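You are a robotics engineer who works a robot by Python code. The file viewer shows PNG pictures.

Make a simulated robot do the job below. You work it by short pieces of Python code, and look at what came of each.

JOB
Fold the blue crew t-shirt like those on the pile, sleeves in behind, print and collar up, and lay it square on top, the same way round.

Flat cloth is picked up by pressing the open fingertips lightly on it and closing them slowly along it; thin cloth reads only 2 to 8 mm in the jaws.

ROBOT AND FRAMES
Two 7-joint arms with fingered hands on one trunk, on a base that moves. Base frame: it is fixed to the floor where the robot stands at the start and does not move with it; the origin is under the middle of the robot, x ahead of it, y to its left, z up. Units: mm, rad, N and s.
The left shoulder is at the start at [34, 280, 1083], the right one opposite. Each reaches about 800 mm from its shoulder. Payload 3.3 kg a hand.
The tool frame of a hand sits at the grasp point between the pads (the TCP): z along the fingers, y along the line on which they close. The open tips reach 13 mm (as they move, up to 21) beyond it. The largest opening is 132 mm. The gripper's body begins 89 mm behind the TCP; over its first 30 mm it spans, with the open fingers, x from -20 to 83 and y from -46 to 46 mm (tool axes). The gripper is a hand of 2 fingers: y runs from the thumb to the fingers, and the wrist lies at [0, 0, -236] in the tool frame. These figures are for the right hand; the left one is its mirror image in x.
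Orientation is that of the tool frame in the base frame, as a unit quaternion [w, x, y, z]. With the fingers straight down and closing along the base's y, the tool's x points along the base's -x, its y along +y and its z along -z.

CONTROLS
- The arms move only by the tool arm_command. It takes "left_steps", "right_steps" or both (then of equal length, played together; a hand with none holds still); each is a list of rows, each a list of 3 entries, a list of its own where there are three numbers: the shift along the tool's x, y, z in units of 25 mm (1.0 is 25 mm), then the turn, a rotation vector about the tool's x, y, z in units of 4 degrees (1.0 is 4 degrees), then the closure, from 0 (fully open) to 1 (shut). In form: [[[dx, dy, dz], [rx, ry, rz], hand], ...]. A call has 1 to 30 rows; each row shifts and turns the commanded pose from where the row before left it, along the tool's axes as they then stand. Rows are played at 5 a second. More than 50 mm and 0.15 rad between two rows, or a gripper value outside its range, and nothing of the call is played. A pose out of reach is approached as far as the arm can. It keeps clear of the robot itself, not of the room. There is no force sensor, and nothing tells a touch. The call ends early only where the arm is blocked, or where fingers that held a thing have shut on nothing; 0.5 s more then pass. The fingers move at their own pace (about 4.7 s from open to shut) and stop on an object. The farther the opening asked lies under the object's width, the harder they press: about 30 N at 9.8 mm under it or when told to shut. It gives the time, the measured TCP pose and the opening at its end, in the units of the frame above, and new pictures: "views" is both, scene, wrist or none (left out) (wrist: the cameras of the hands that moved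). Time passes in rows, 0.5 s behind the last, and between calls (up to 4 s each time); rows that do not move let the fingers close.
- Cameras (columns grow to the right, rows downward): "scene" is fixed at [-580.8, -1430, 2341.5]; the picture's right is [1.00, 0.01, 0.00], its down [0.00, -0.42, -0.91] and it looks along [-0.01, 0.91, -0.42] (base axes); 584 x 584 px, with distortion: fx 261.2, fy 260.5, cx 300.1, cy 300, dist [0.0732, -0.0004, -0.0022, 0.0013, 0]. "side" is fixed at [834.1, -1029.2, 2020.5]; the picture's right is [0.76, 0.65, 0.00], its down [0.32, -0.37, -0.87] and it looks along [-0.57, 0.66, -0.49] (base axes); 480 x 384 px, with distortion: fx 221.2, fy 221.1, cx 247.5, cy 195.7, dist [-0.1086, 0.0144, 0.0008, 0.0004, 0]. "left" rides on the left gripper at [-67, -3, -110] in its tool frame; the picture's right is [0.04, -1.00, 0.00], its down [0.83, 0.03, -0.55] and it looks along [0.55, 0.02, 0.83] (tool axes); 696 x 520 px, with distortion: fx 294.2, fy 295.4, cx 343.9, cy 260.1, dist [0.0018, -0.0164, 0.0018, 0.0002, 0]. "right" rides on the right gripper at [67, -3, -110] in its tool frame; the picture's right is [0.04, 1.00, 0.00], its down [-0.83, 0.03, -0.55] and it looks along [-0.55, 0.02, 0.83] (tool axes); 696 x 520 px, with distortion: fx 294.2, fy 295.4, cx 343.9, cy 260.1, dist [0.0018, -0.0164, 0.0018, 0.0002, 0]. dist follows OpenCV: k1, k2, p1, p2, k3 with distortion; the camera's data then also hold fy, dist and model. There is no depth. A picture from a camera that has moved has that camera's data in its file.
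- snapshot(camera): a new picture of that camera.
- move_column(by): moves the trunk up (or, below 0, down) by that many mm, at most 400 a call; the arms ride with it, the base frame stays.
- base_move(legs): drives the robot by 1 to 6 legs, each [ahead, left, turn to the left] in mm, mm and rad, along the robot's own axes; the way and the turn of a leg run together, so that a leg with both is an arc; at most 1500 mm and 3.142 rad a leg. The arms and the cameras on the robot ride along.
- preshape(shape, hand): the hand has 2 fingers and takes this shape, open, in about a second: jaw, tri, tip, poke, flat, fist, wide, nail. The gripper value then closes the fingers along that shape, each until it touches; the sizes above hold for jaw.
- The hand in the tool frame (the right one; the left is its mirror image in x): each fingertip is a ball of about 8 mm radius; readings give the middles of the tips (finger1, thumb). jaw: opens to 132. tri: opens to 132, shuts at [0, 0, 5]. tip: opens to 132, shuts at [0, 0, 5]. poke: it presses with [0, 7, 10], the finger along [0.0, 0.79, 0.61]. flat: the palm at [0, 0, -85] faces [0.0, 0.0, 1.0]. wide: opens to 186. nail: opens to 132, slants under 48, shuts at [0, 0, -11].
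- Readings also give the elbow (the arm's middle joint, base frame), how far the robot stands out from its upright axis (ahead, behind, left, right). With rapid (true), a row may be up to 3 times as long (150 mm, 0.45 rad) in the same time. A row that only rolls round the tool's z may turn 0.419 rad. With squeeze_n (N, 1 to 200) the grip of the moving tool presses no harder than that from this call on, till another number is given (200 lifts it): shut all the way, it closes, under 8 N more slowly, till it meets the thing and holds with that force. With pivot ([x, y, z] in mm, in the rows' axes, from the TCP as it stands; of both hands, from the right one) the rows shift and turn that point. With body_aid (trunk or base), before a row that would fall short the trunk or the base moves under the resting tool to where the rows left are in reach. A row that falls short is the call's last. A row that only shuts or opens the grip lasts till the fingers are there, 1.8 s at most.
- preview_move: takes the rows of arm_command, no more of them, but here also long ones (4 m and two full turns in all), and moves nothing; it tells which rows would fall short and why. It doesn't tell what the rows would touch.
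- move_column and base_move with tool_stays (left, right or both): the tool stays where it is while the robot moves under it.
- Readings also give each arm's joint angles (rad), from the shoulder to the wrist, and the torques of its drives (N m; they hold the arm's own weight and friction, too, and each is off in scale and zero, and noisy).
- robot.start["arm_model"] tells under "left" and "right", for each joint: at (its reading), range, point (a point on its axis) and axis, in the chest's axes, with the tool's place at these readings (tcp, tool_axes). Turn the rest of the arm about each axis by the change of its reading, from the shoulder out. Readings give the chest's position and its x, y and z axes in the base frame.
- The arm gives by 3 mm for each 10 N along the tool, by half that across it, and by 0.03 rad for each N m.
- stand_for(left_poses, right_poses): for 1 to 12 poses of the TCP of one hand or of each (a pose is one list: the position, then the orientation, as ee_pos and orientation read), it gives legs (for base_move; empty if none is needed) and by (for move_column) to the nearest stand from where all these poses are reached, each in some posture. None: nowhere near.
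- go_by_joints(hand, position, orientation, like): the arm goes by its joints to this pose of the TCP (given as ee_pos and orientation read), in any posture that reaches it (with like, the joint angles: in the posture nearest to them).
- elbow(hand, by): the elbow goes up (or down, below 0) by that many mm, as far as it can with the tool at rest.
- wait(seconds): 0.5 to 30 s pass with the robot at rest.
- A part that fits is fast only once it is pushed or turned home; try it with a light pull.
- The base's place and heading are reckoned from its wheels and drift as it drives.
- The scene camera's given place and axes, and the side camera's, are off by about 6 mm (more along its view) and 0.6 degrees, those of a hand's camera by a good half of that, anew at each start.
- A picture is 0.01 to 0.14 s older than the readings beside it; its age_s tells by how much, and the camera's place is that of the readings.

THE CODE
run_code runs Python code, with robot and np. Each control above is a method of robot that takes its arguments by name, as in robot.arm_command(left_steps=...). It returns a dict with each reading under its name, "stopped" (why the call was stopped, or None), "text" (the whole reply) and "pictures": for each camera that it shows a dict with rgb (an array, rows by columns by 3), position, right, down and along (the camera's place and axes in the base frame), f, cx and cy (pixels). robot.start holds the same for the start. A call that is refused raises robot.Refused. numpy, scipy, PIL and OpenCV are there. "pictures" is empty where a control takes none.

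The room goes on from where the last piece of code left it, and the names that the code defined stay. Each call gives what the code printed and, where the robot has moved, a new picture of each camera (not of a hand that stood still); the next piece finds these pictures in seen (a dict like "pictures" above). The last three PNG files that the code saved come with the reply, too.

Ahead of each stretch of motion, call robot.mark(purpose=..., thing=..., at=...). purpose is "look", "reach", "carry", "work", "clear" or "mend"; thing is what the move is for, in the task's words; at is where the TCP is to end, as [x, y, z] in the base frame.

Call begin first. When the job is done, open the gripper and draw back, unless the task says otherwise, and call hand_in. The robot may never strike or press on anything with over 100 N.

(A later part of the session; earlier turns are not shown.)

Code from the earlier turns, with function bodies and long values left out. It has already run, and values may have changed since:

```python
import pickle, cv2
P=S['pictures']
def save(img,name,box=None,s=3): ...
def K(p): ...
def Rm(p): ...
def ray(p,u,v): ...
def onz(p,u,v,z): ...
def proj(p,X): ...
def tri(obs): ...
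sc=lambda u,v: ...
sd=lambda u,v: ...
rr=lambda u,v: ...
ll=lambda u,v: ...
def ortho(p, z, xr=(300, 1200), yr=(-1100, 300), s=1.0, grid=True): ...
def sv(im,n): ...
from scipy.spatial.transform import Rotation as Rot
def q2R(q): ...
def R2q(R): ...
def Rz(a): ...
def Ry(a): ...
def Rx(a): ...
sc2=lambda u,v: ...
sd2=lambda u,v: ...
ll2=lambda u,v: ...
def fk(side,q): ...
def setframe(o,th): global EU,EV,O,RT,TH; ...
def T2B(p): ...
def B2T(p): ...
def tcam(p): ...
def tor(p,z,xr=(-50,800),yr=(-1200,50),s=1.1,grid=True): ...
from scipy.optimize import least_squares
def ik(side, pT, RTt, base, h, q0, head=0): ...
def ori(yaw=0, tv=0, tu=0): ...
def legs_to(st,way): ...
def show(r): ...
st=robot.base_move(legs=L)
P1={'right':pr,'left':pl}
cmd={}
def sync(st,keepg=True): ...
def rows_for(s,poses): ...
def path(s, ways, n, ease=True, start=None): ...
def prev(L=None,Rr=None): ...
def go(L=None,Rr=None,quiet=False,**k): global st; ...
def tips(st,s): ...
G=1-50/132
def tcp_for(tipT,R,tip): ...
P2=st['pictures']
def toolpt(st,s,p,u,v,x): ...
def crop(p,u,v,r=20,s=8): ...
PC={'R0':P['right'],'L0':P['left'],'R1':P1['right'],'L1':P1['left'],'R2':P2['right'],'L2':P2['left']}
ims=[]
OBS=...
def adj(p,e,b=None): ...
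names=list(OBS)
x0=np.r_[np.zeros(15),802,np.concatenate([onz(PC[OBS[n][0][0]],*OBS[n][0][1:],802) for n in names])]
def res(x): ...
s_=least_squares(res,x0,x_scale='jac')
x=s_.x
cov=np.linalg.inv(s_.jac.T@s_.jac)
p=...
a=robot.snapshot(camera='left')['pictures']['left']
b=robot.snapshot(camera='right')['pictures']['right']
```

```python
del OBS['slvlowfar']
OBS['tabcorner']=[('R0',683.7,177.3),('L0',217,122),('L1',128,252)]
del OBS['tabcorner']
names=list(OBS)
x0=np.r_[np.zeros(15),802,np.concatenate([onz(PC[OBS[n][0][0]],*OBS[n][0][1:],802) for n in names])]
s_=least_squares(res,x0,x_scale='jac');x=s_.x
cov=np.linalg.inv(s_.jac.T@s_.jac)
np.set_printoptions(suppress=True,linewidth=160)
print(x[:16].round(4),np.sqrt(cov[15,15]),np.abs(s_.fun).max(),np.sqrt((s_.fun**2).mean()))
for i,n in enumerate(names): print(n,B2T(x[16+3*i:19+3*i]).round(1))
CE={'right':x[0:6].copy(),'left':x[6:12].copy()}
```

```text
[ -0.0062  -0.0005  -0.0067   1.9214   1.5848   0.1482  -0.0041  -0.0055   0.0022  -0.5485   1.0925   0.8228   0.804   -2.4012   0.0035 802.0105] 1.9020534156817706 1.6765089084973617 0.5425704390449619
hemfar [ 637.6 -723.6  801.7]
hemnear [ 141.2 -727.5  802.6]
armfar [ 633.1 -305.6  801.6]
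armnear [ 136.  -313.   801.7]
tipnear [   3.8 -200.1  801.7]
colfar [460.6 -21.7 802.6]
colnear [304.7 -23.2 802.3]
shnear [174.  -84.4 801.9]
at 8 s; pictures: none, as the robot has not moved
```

```python
TIP=np.array([0,32.5,5.])
def near(v,u,z,t): R=ori(90,t); return (tcp_for([v,u,z],R,TIP),R,G)
go(path('left',[near(487,-83,812,30)],4),path('right',[near(493,-707,812,30)],4))
for s in ['left','right']: print(tips(st,s))
go([near(487,-83,810,30),near(487,-83,808,30)],[near(493,-707,810,30),near(493,-707,808,30)],views='wrist')
for s in ['left','right']: print(tips(st,s))
```

```text
t 9.5 stopped None base [-167.7 -394.6] -0.06 chest [234.7, -208.3, 1083.8] [0.9946, 0.0729, -0.0736]
left [514.4 -82.8 831.8] w 50.2 [[-0.3, 32.3, 4.9], [0.3, -34.3, 4.8]] q [1.813, 0.271, -2.166, 0.677, -0.848, 0.265, -0.958] tq [15.88, 0.58, 3.72, -2.09, 0.64, -0.14, -0.09]
right [ 518.5 -707.2  832.1] w 49.0 [[-0.3, 32.5, 5.0], [0.3, -32.9, 4.7]] q [1.801, 0.218, -2.213, 0.597, -0.833, 0.325, -0.942] tq [13.19, -0.29, 1.89, -3.98, 0.44, -0.22, 0.0]
  err left [ 1.8  0.2 -0.8] [-0.09 -0.02 -0.21]
  err right [-0.1 -0.2 -0.5] [ 0.07  0.13 -0.17]
[array([488.9, -82.4, 811.4]), array([546.5, -83.2, 844.8])]
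[array([ 492.8, -706.8,  811.6]), array([ 549.4, -707.6,  844.4])]
t 10.4 stopped None base [-167.7 -394.6] -0.06 chest [233.9, -208.2, 1083.9] [0.9947, 0.0729, -0.0728]
left [513.2 -82.  828.6] w 49.0 [[-0.3, 32.1, 4.8], [0.3, -34.3, 4.8]] q [1.806, 0.274, -2.166, 0.679, -0.843, 0.262, -0.958] tq [14.56, -0.21, 2.62, -2.38, 0.39, -0.08, -0.14]
right [ 517.5 -707.1  829.5] w 47.8 [[0.0, 31.2, 5.4], [0.3, -32.9, 4.7]] q [1.796, 0.22, -2.213, 0.597, -0.829, 0.323, -0.941] tq [11.46, -0.72, 1.44, -3.76, 0.3, -0.18, -0.02]
  err left [0.5 1.  0. ] [-0.08  0.14 -0.21]
  err right [-1.1 -0.1  0.9] [ 0.07  0.13 -0.17]
[array([487.7, -81.6, 808.5]), array([545.3, -82.4, 841.5])]
[array([ 493.2, -707. ,  809.3]), array([ 548.4, -707.5,  841.8])]
at 10 s; pictures: scene, right, left, side
```

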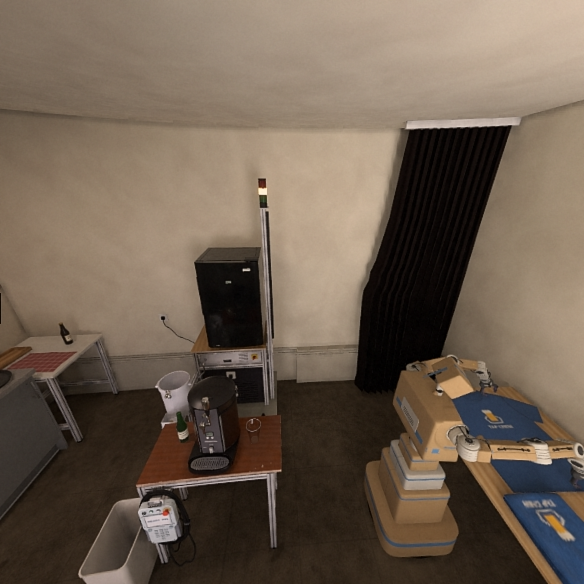

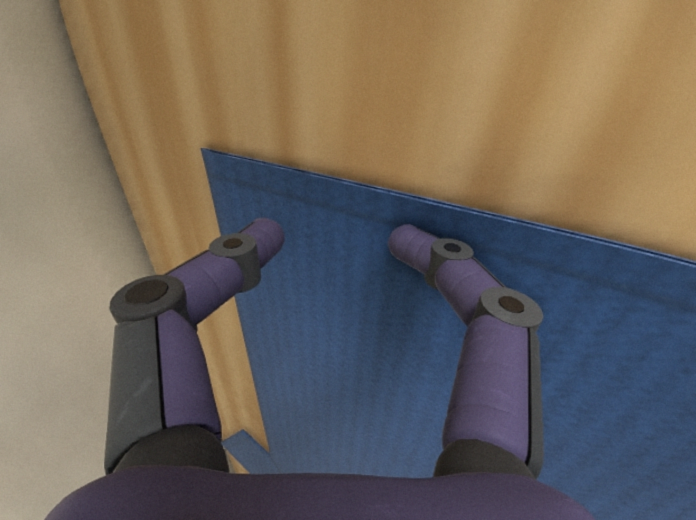

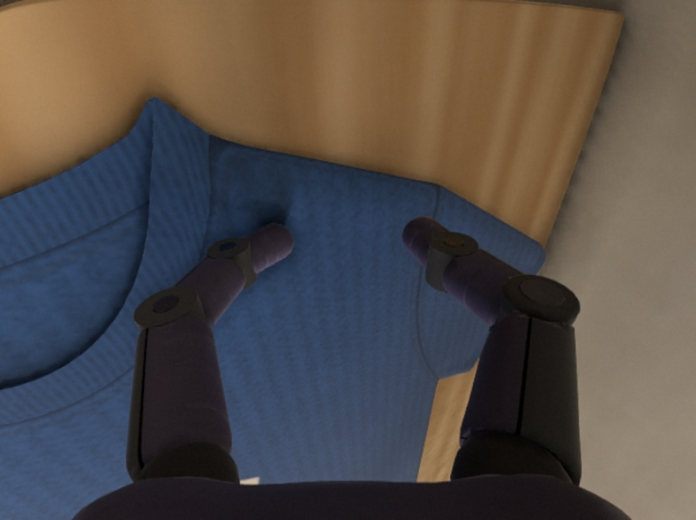

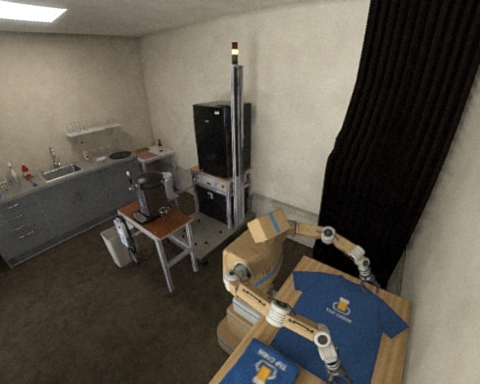

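```python
n=14; e=[0.5*t+0.25*(1-np.cos(np.pi*t)) for t in np.arange(1,n+1)/n]
Lp=[near(487,-83,807,30)]+[near(487-132*t,-83,807,30*(1-t)) for t in e]
Rp=[near(493,-707,807.3,30)]+[near(493-134*t,-707,807.3,30*(1-t)) for t in e]
r=robot.preview_move(left_steps=rows_for('left',Lp),right_steps=rows_for('right',Rp))['text'];print(r)
if r.startswith('every row'):
    robot.mark(purpose='work',thing='blue crew t-shirt: draw the far fold line into reach',at=T2B(Rp[-1][0]).tolist())
    go(Lp,Rp,views='wrist')
    for s in ['left','right']: print(tips(st,s))
    sv(tor(robot.snapshot(camera='side')['pictures']['side'],802),'a.png')
```

```text
left hand would fall short: row 15 (row 15: joint 3 at its end (1 is at the shoulder); short by 5.0 mm and 0.017 rad; another posture of the arm reaches the last pose; with body_aid the robot looks for a place from which the rows are in reach)
right hand would fall short: row 13, 15 (row 13: joint 3 at its end (1 is at the shoulder); short by 8.0 mm and 0.035 rad; another posture of the arm reaches the last pose; with body_aid the robot looks for a place from which the rows are in reach)
left fingertips at the last pose, as now bent (base frame): [[715.0, 143.0, 806.0], [781.0, 148.0, 806.0]]
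right fingertips at the last pose, as now bent (base frame): [[766.0, -479.0, 808.0], [829.0, -475.0, 807.0]]
at 10 s; pictures: scene, side
```

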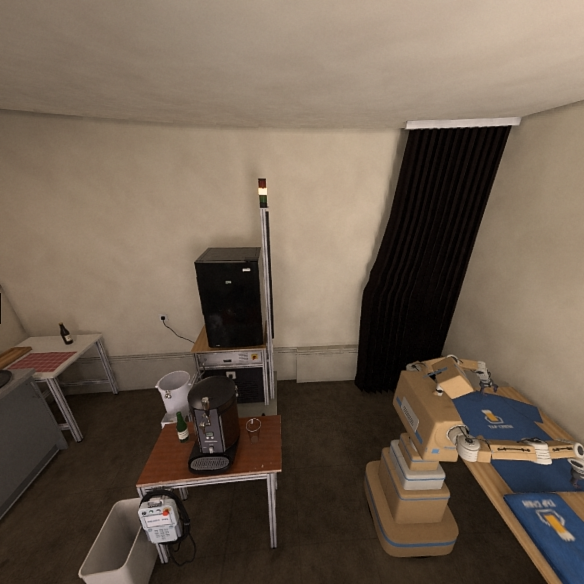

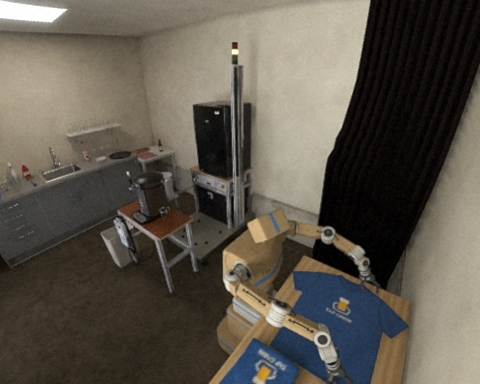

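```python
for D in [145,155,165]:
    Lp=[near(487,-83,807,30)]+[near(487-D*t,-83,807,30*(1-t)) for t in e]
    Rp=[near(493,-707,807.3,30)]+[near(493-(D+3)*t,-707,807.3,30*(1-t)) for t in e]
    r=robot.preview_move(left_steps=rows_for('left',Lp),right_steps=rows_for('right',Rp))['text'];print(D,r[:500])
```

```text
145 every row is in reach
left fingertips at the last pose, as now bent (base frame): [[701.0, 142.0, 806.0], [767.0, 147.0, 806.0]]
right fingertips at the last pose, as now bent (base frame): [[752.0, -480.0, 808.0], [815.0, -476.0, 808.0]]
155 every row is in reach
left fingertips at the last pose, as now bent (base frame): [[691.0, 141.0, 806.0], [757.0, 146.0, 806.0]]
right fingertips at the last pose, as now bent (base frame): [[742.0, -481.0, 808.0], [805.0, -476.0, 808.0]]
165 every row is in reach
left fingertips at the last pose, as now bent (base frame): [[682.0, 140.0, 806.0], [747.0, 145.0, 806.0]]
right fingertips at the last pose, as now bent (base frame): [[732.0, -482.0, 808.0], [796.0, -477.0, 807.0]]
at 10 s; pictures: scene, side
```

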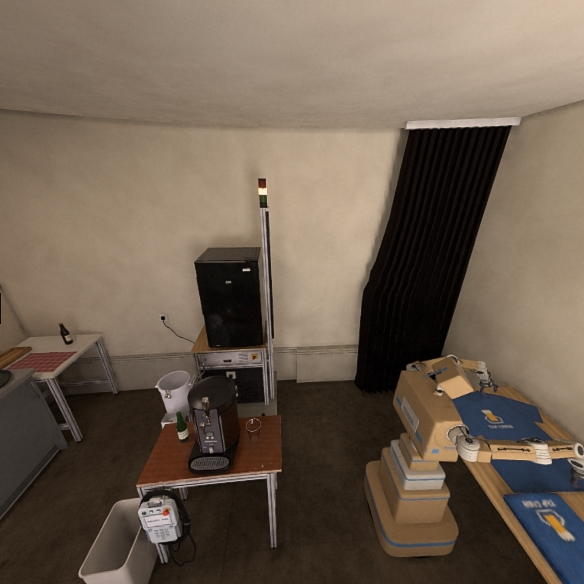

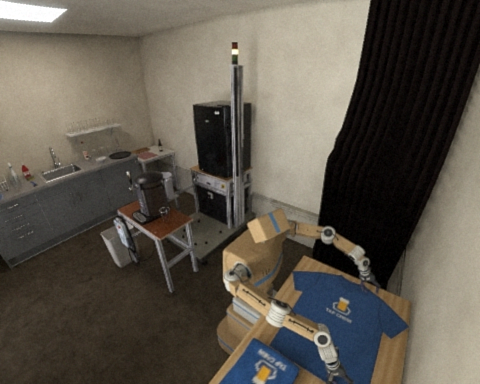

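```python
D=148
Lp=[near(487,-83,807,30)]+[near(487-D*t,-83,807,30*(1-t)) for t in e]
Rp=[near(493,-707,807.3,30)]+[near(493-(D+3)*t,-707,807.3,30*(1-t)) for t in e]
robot.mark(purpose='work',thing='blue crew t-shirt: draw the far fold line into reach',at=T2B(Rp[-1][0]).tolist())
go(Lp[:7],Rp[:7],views='wrist')
for s in ['left','right']: print(tips(st,s))
def snap(c):
    p=robot.snapshot(camera=c)['pictures'][c]
    return adj(p,CE[c]) if c in CE else p
sv(tor(snap('side'),802),'a.png')
```

```text
t 12.3 stopped None base [-167.7 -394.6] -0.06 chest [233.8, -208.2, 1083.9] [0.9947, 0.0729, -0.0727]
left [457.5 -82.2 824. ] w 51.0 [[-0.3, 33.7, 4.8], [0.3, -34.3, 4.8]] q [1.859, 0.257, -2.201, 0.703, -1.04, 0.415, -0.976] tq [12.67, 0.11, 2.4, -1.76, -0.3, 0.24, -0.13]
right [ 460.5 -706.5  825.1] w 49.8 [[0.5, 32.7, 5.6], [0.3, -32.9, 4.7]] q [1.854, 0.213, -2.248, 0.651, -1.023, 0.468, -0.963] tq [9.14, -0.68, 0.79, -2.22, -0.38, 0.1, -0.05]
  err left [1.6 0.8 2.3] [-0.12 -0.09  0.11]
  err right [-0.2  0.5  3.1] [ 0.02 -0.01 -0.2 ]
[array([426.9, -82. , 809.1]), array([491.6, -82.5, 829.9])]
[array([ 431.1, -706.9,  809.8]), array([ 493.3, -706.9,  830.7])]
at 12 s; pictures: scene, right, left, side, a.png
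```

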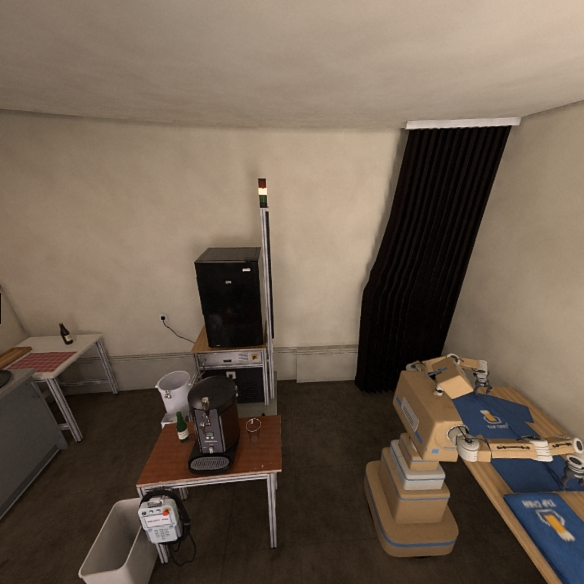

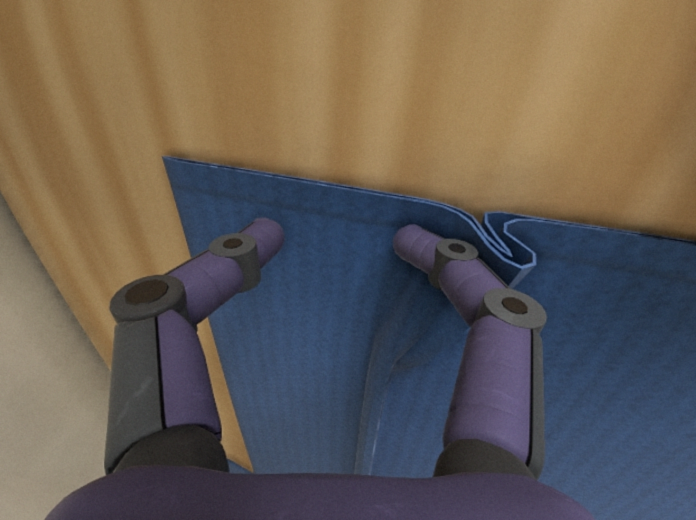

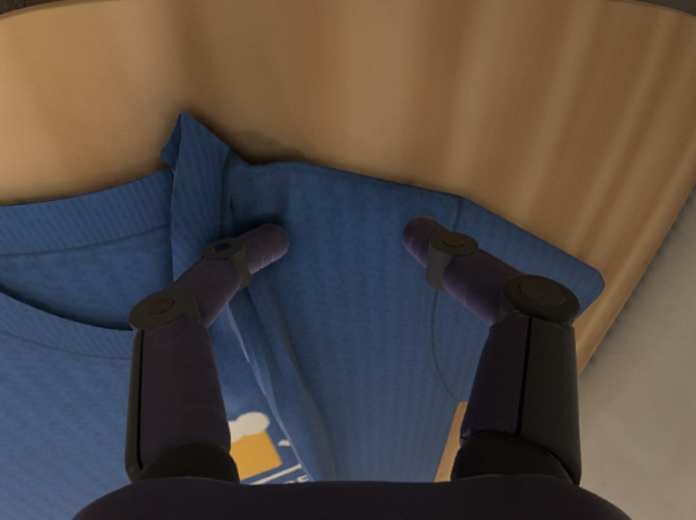

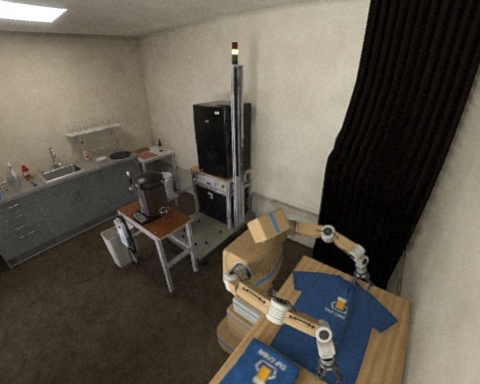

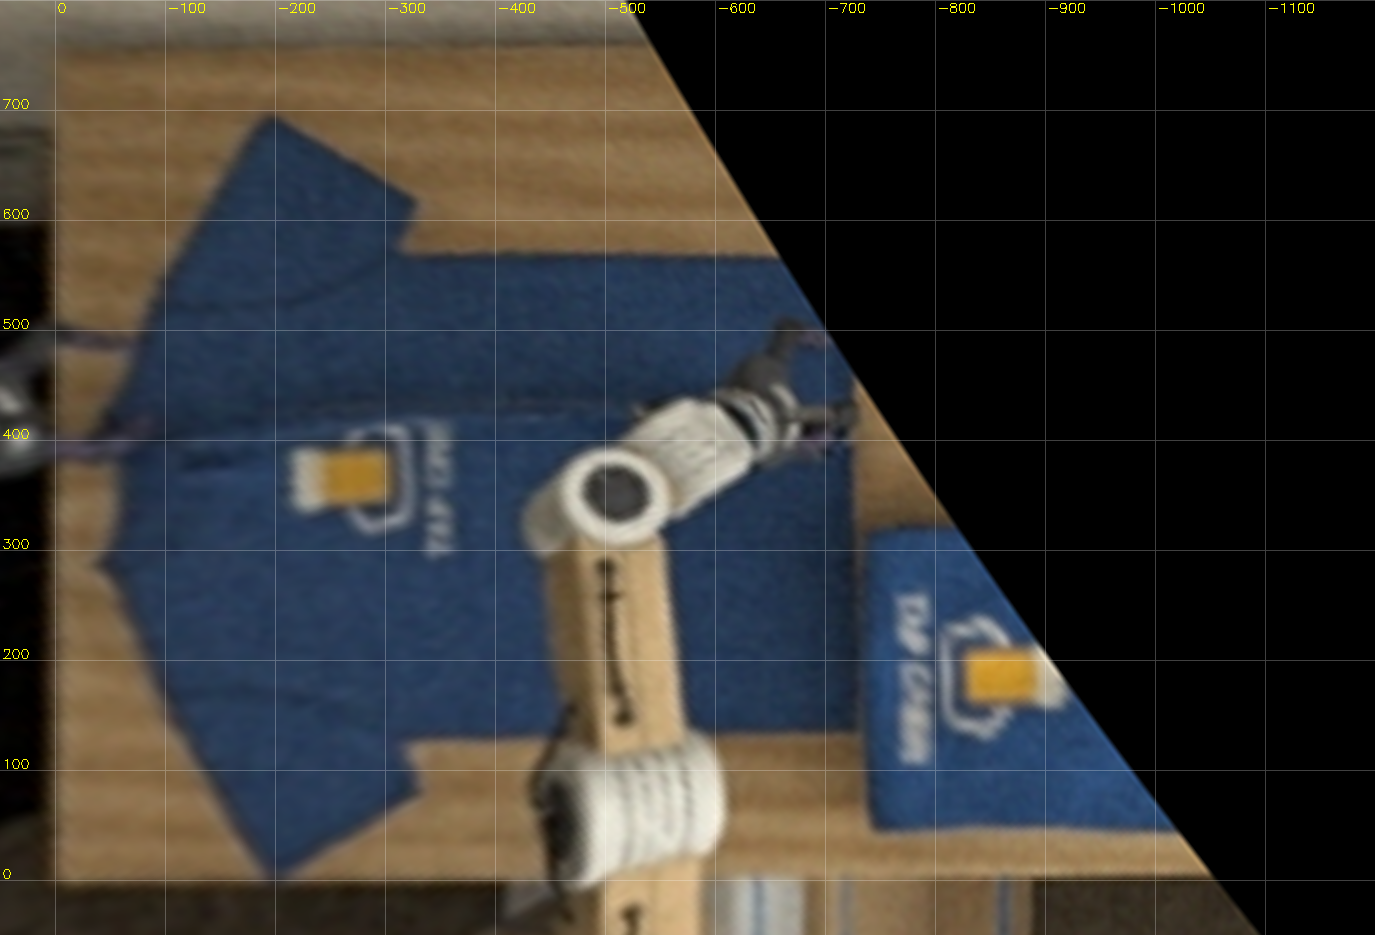

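```python
go(Lp[7:],Rp[7:],views='wrist')
for s in ['left','right']: print(tips(st,s))
sv(tor(snap('side'),802),'a.png')
sv(np.hstack([tor(snap('left'),802,(200,600),(-330,20),1.8),tor(snap('right'),802,(200,600),(-800,-450),1.8)]),'b.png')
```

```text
t 14.5 stopped None base [-167.7 -394.6] -0.06 chest [233.5, -208.4, 1084.0] [0.9947, 0.0728, -0.0724]
left [372.  -82.1 814.9] w 50.8 [[-0.3, 33.7, 4.8], [0.3, -34.3, 4.8]] q [1.883, 0.194, -2.339, 0.689, -1.272, 0.702, -1.056] tq [10.58, 0.2, 1.59, -1.32, -0.32, 0.22, -0.15]
right [ 373.8 -706.9  816.2] w 53.0 [[0.5, 37.1, 6.0], [0.3, -32.9, 4.7]] q [1.887, 0.159, -2.396, 0.672, -1.241, 0.757, -1.03] tq [8.73, 0.06, 1.31, -1.42, -0.29, 0.06, 0.02]
  err left [0.5 0.9 2.9] [0.01 0.16 0.16]
  err right [-0.7  0.1  3.9] [-0.23  0.25 -0.33]
[array([338.3, -81.9, 810.2]), array([406.3, -82.3, 810. ])]
[array([ 336.7, -707.2,  810.4]), array([ 406.7, -707.4,  811.4])]
at 15 s; pictures: scene, right, left, side, a.png, b.png
```

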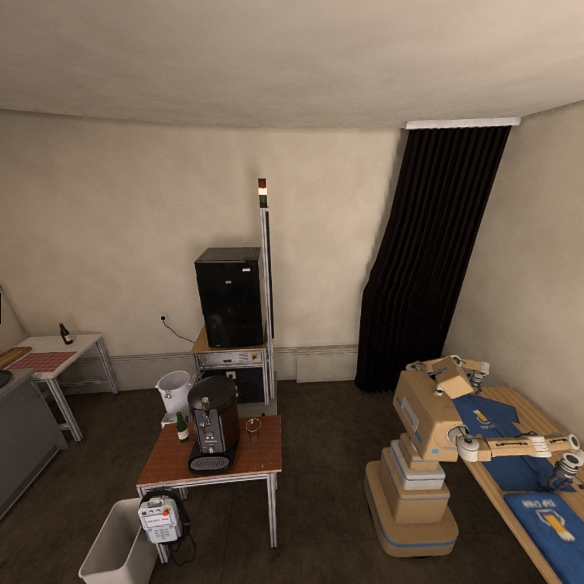

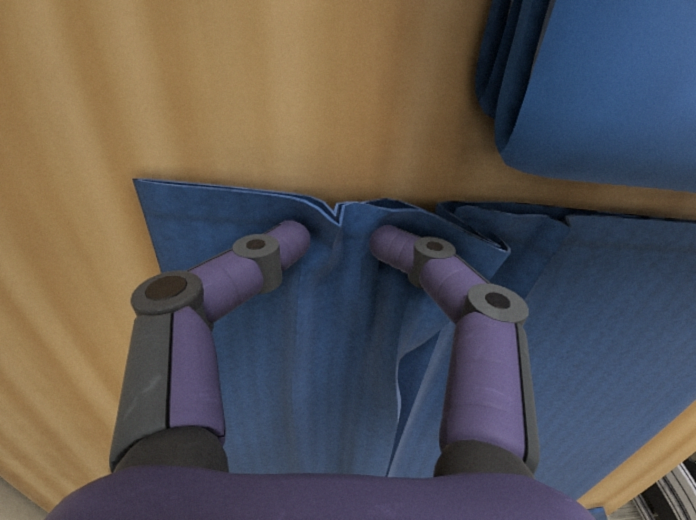

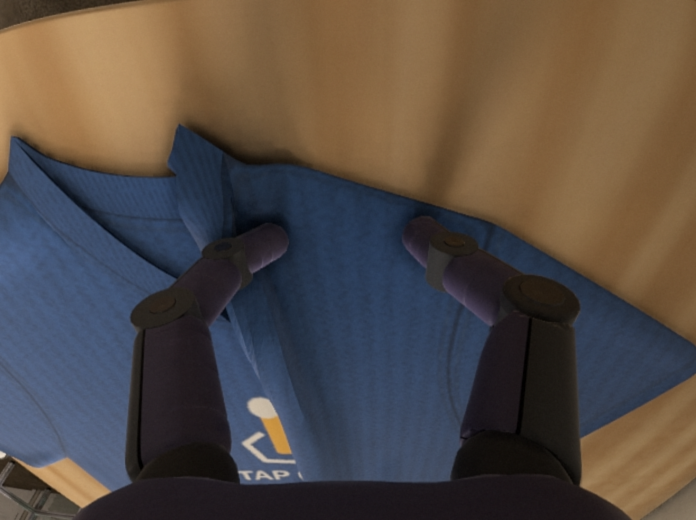

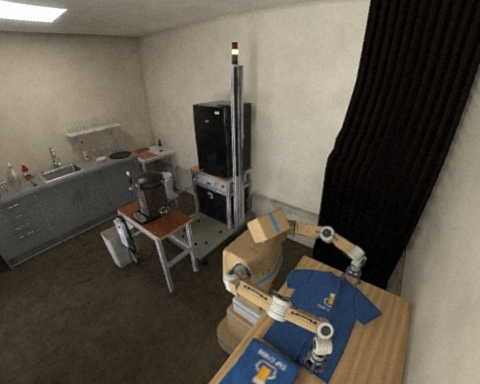

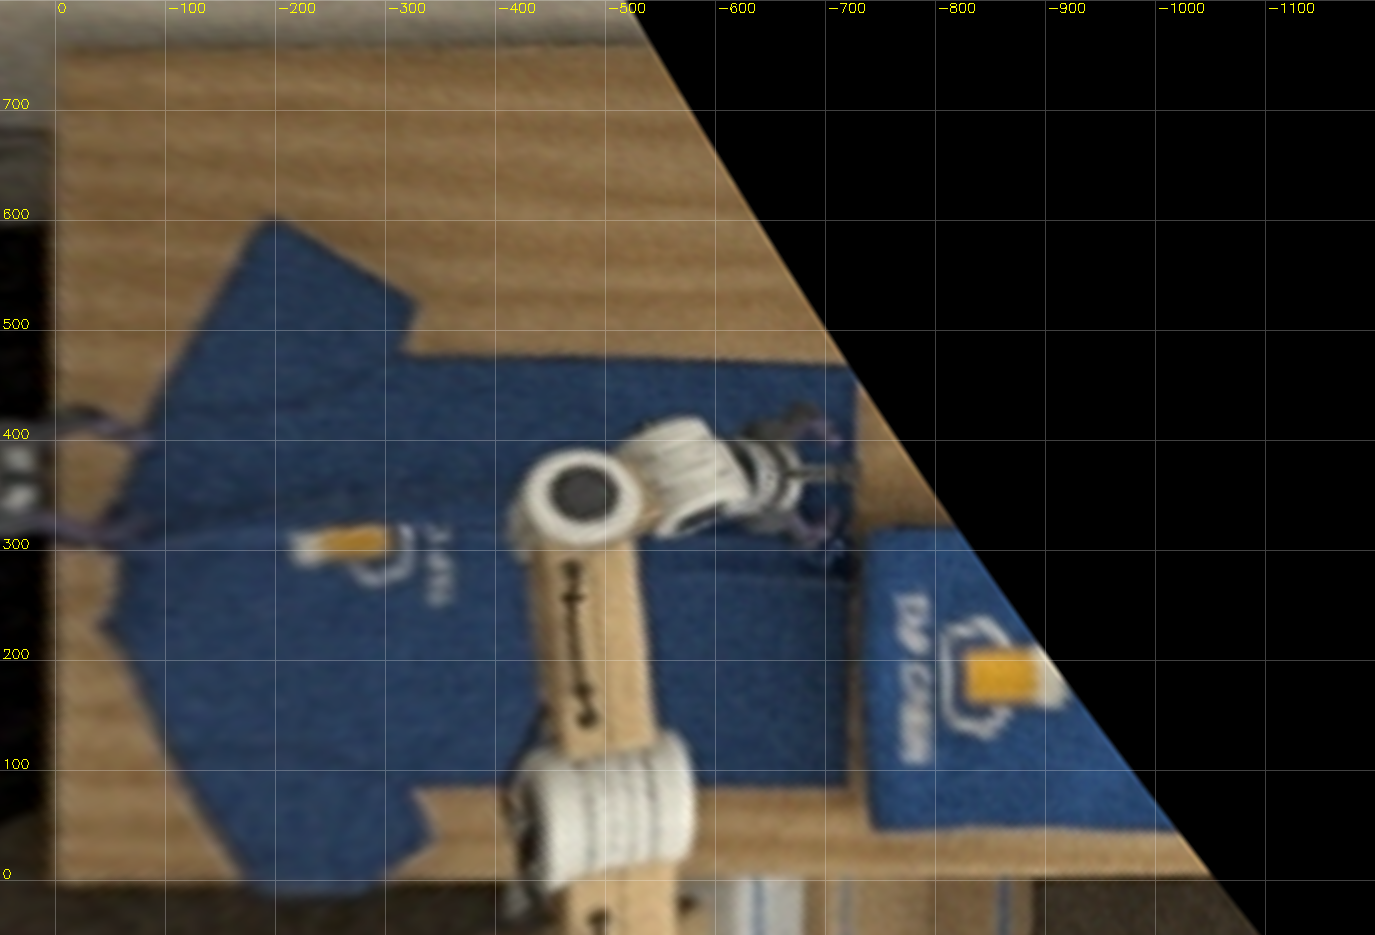

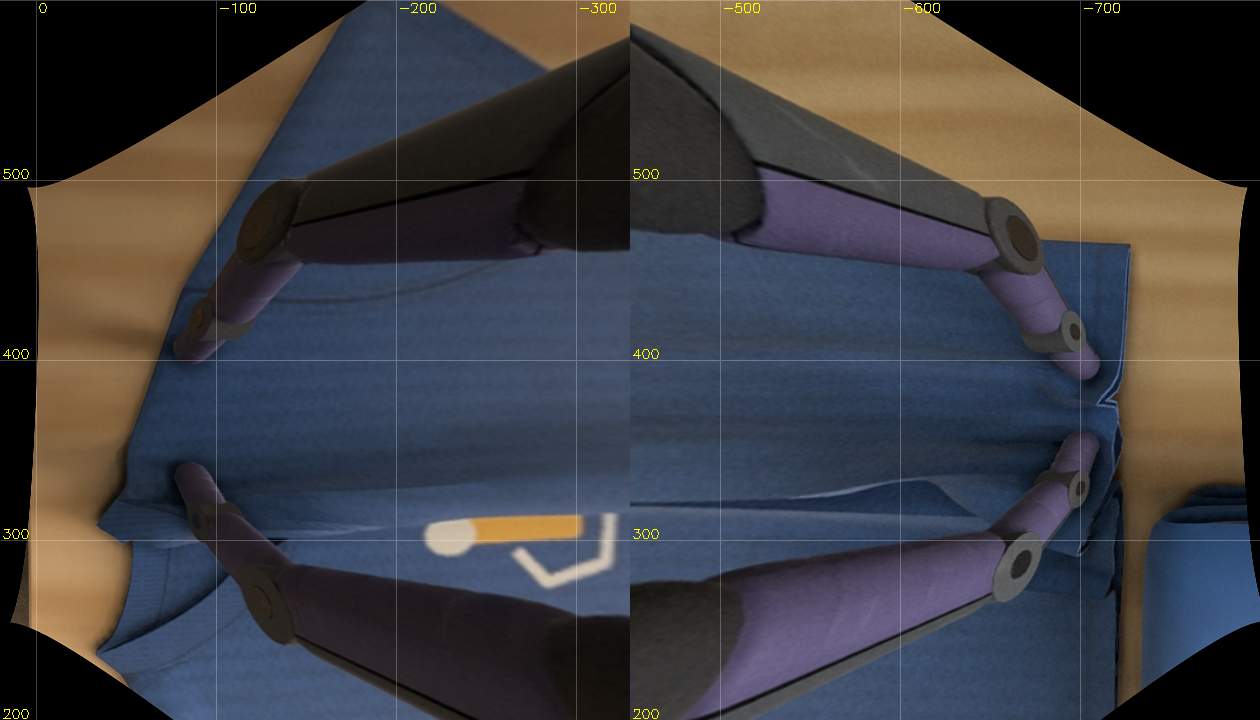

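```python
r=robot.snapshot(camera='right'); print(r['text'])
save(r['pictures']['right']['rgb'],'a.png',(200,140,600,420),3)
```

```text
taken
at 15 s; pictures: a.png
```

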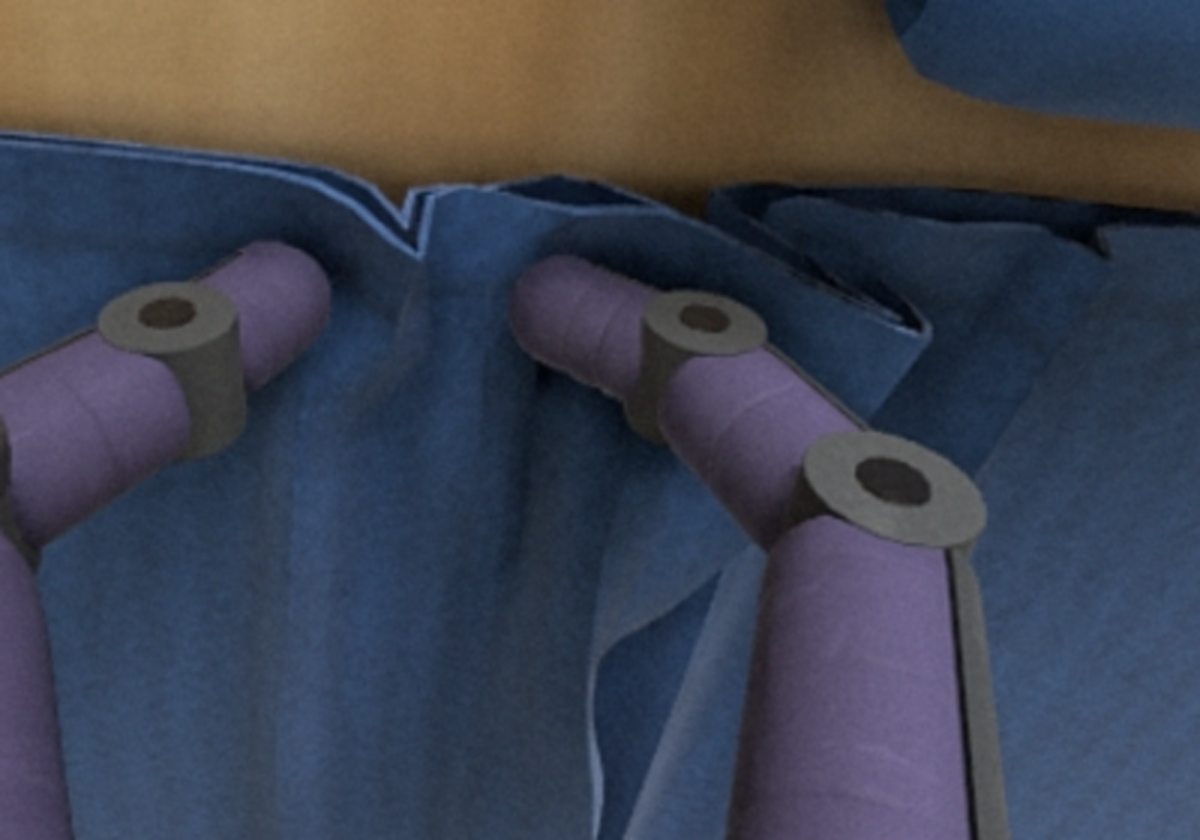

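```python
def grip_rows(s,gaps,dz=None):
    p,R,g=cmd[s]; dz=dz or [0]*len(gaps)
    return [(p+[0,0,d],R,1-w/132) for w,d in zip(gaps,dz)]
robot.mark(purpose='reach',thing='blue crew t-shirt: pinch the far fold line',at=T2B(cmd['right'][0]).tolist())
go(grip_rows('left',[45,40,35,30,25,20,15,0,0,0,0]),grip_rows('right',[26,26,26,26,22,18,14,0,0,0,0]),views='wrist')
for s in ['left','right']: print(tips(st,s))
def zoom(n='a.png',box=(180,120,540,400),s=2):
    a=snap('left')['rgb'][box[1]:box[3],box[0]:box[2]];b=snap('right')['rgb'][box[1]:box[3],box[0]:box[2]]
    im=np.hstack([a,b]); im=(255*(im/255.)**0.75).astype(np.uint8); save(im,n,None,s)
zoom()
```

```text
t 21.4 stopped None base [-167.7 -394.6] -0.06 chest [233.7, -208.2, 1083.9] [0.9947, 0.0729, -0.0726]
left [372.8 -82.2 813.1] w 10.5 [[0.5, 4.0, 0.2], [0.0, -10.4, 2.3]] q [1.881, 0.201, -2.323, 0.702, -1.271, 0.681, -1.052] tq [13.36, 0.25, 2.57, -1.99, 0.04, 0.09, -0.12]
right [ 374.5 -706.8  814.5] w 9.8 [[-0.2, 6.7, 2.1], [0.0, -9.3, 3.7]] q [1.885, 0.166, -2.382, 0.681, -1.239, 0.738, -1.026] tq [10.43, -0.35, 1.19, -2.87, -0.15, -0.03, -0.01]
  err left [1.3 0.8 1.1] [-0.01 -0.16  0.16]
  err right [-0.   0.2  2.2] [-0.24  0.09 -0.17]
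[array([368.8, -82.7, 812.9]), array([383.2, -82.2, 810.8])]
[array([ 367.8, -706.6,  812.4]), array([ 383.8, -706.8,  810.8])]
at 22 s; pictures: scene, right, left, side, a.png
```

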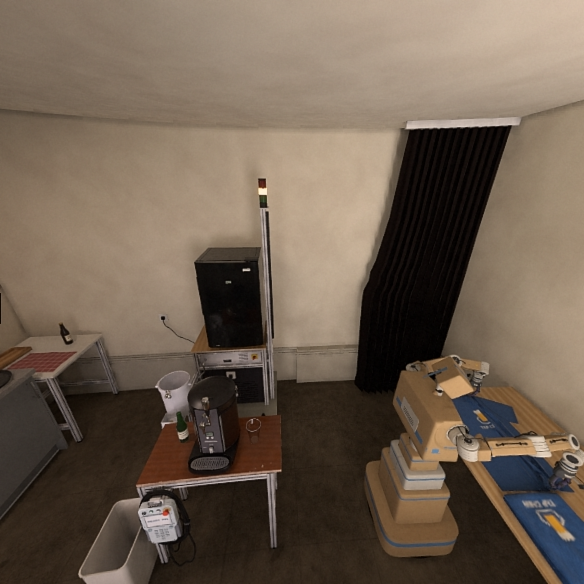

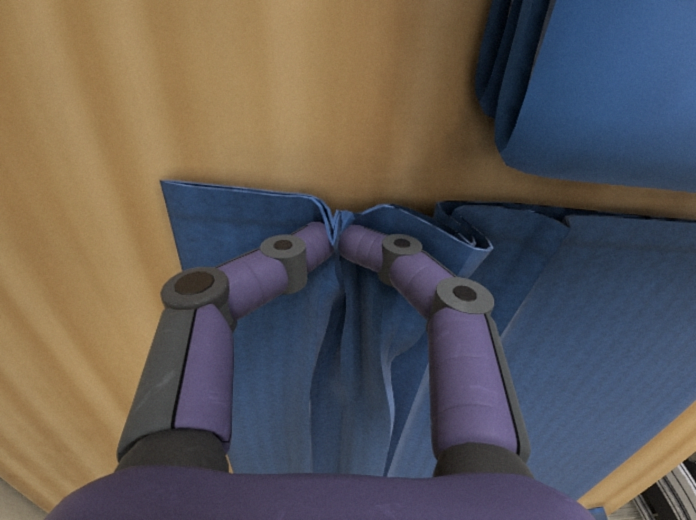

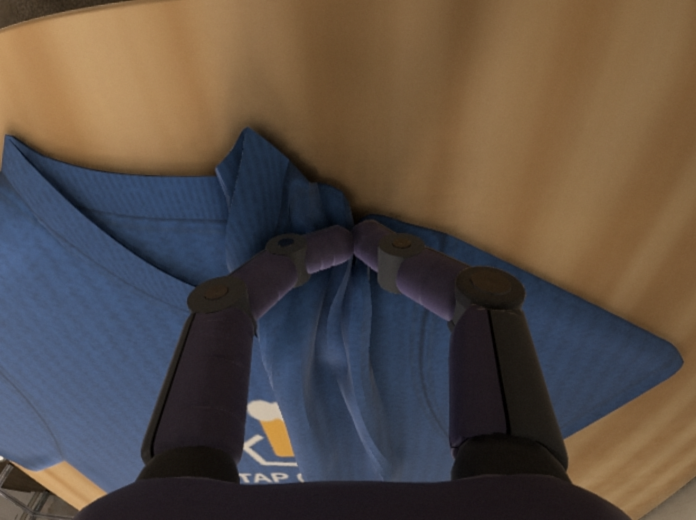

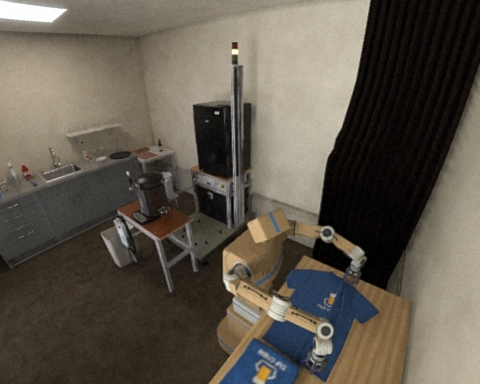

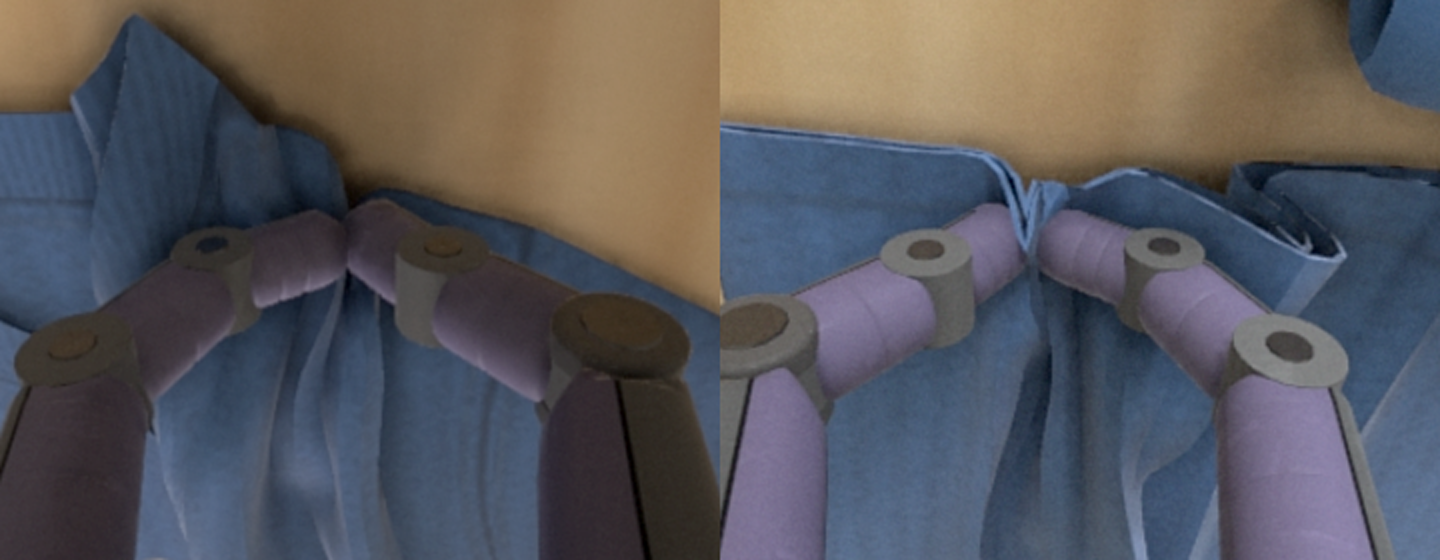

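```python
robot.mark(purpose='work',thing='blue crew t-shirt: lift by the fold line to turn it over',at=T2B([600,-707,1320]).tolist())
Lp=path('left',[([380,-83,865],ori(90,4),1)],6); Rp=path('right',[([382,-707,865],ori(90,4),1)],6)
go(Lp,Rp,views='wrist')
zoom()
```

```text
t 23.3 stopped None base [-167.7 -394.6] -0.06 chest [234.3, -208.2, 1083.8] [0.9946, 0.0729, -0.0732]
left [380.9 -81.8 864.5] w 10.2 [[0.5, 4.0, 0.2], [0.0, -10.4, 2.3]] q [2.002, 0.253, -2.255, 0.794, -1.323, 0.625, -1.049] tq [14.71, 0.04, 3.05, -2.46, 0.13, 0.07, -0.14]
right [ 381.5 -707.1  865.2] w 9.5 [[-0.2, 6.7, 2.1], [0.0, -9.3, 3.7]] q [2.007, 0.227, -2.29, 0.791, -1.3, 0.654, -1.025] tq [12.17, -1.08, 1.83, -4.22, 0.09, -0.11, -0.03]
  err left [ 0.9  1.2 -0.5] [-0.14  0.11 -0.09]
  err right [-0.5 -0.1  0.2] [-0.22  0.2  -0.01]
at 24 s; pictures: scene, right, left, side, a.png
```

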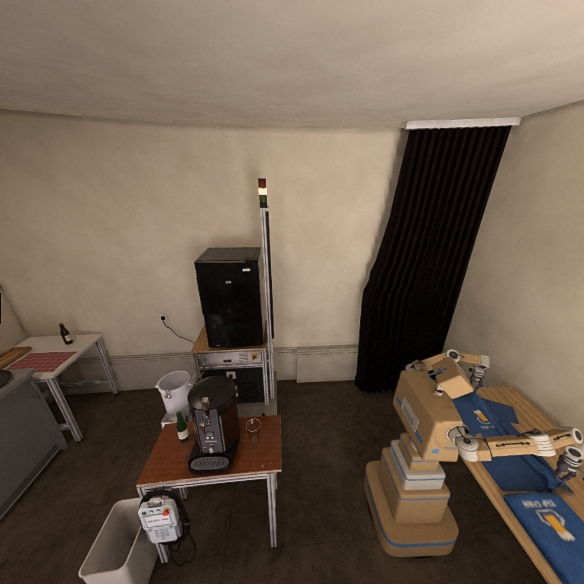

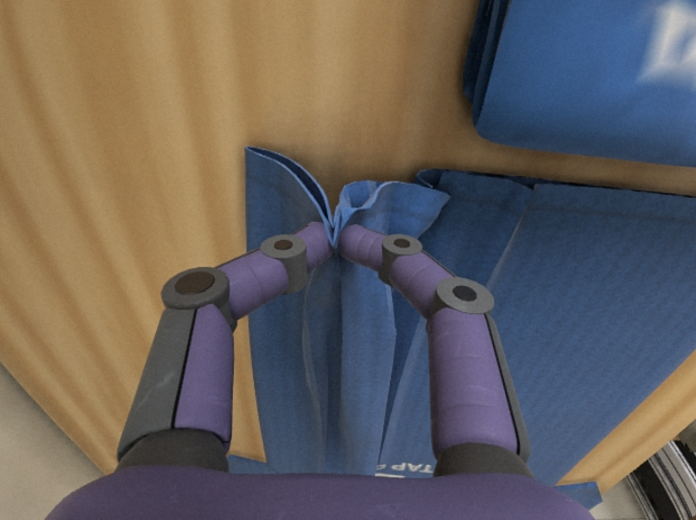

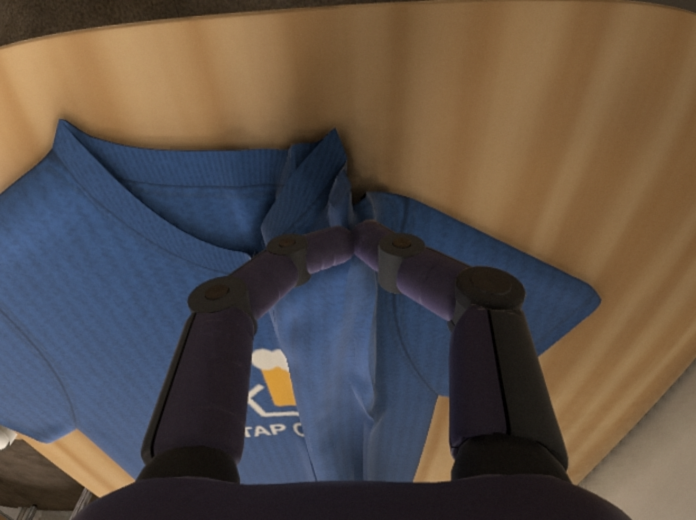

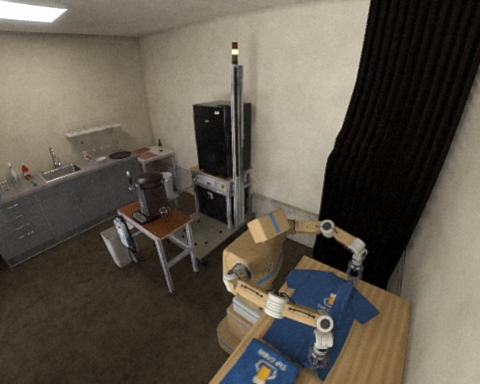

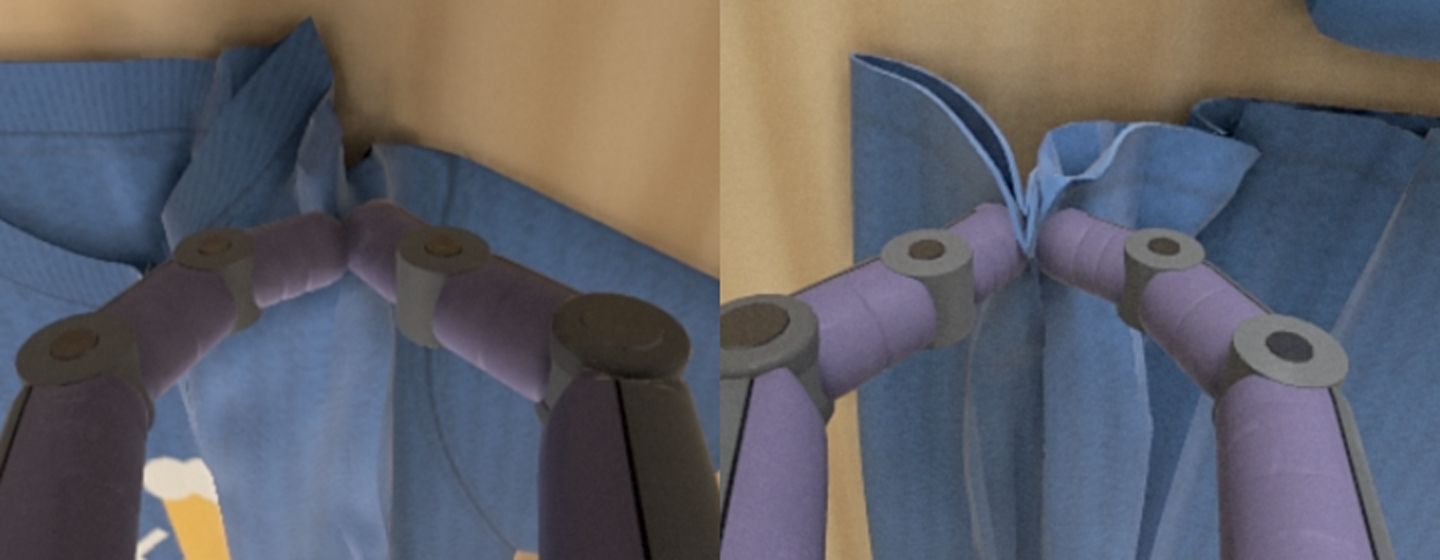

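```python
pl=snap('left')
im=tor(pl,805,(220,520),(-280,0),3.5); sv((255*(im/255.)**0.7).astype(np.uint8),'a.png')
save((255*(pl['rgb']/255.)**0.7).astype(np.uint8),'b.png',(200,100,480,460),3)
sv(tor(snap('side'),802),'c.png')
```

```text
at 24 s; pictures: a.png, b.png, c.png
```

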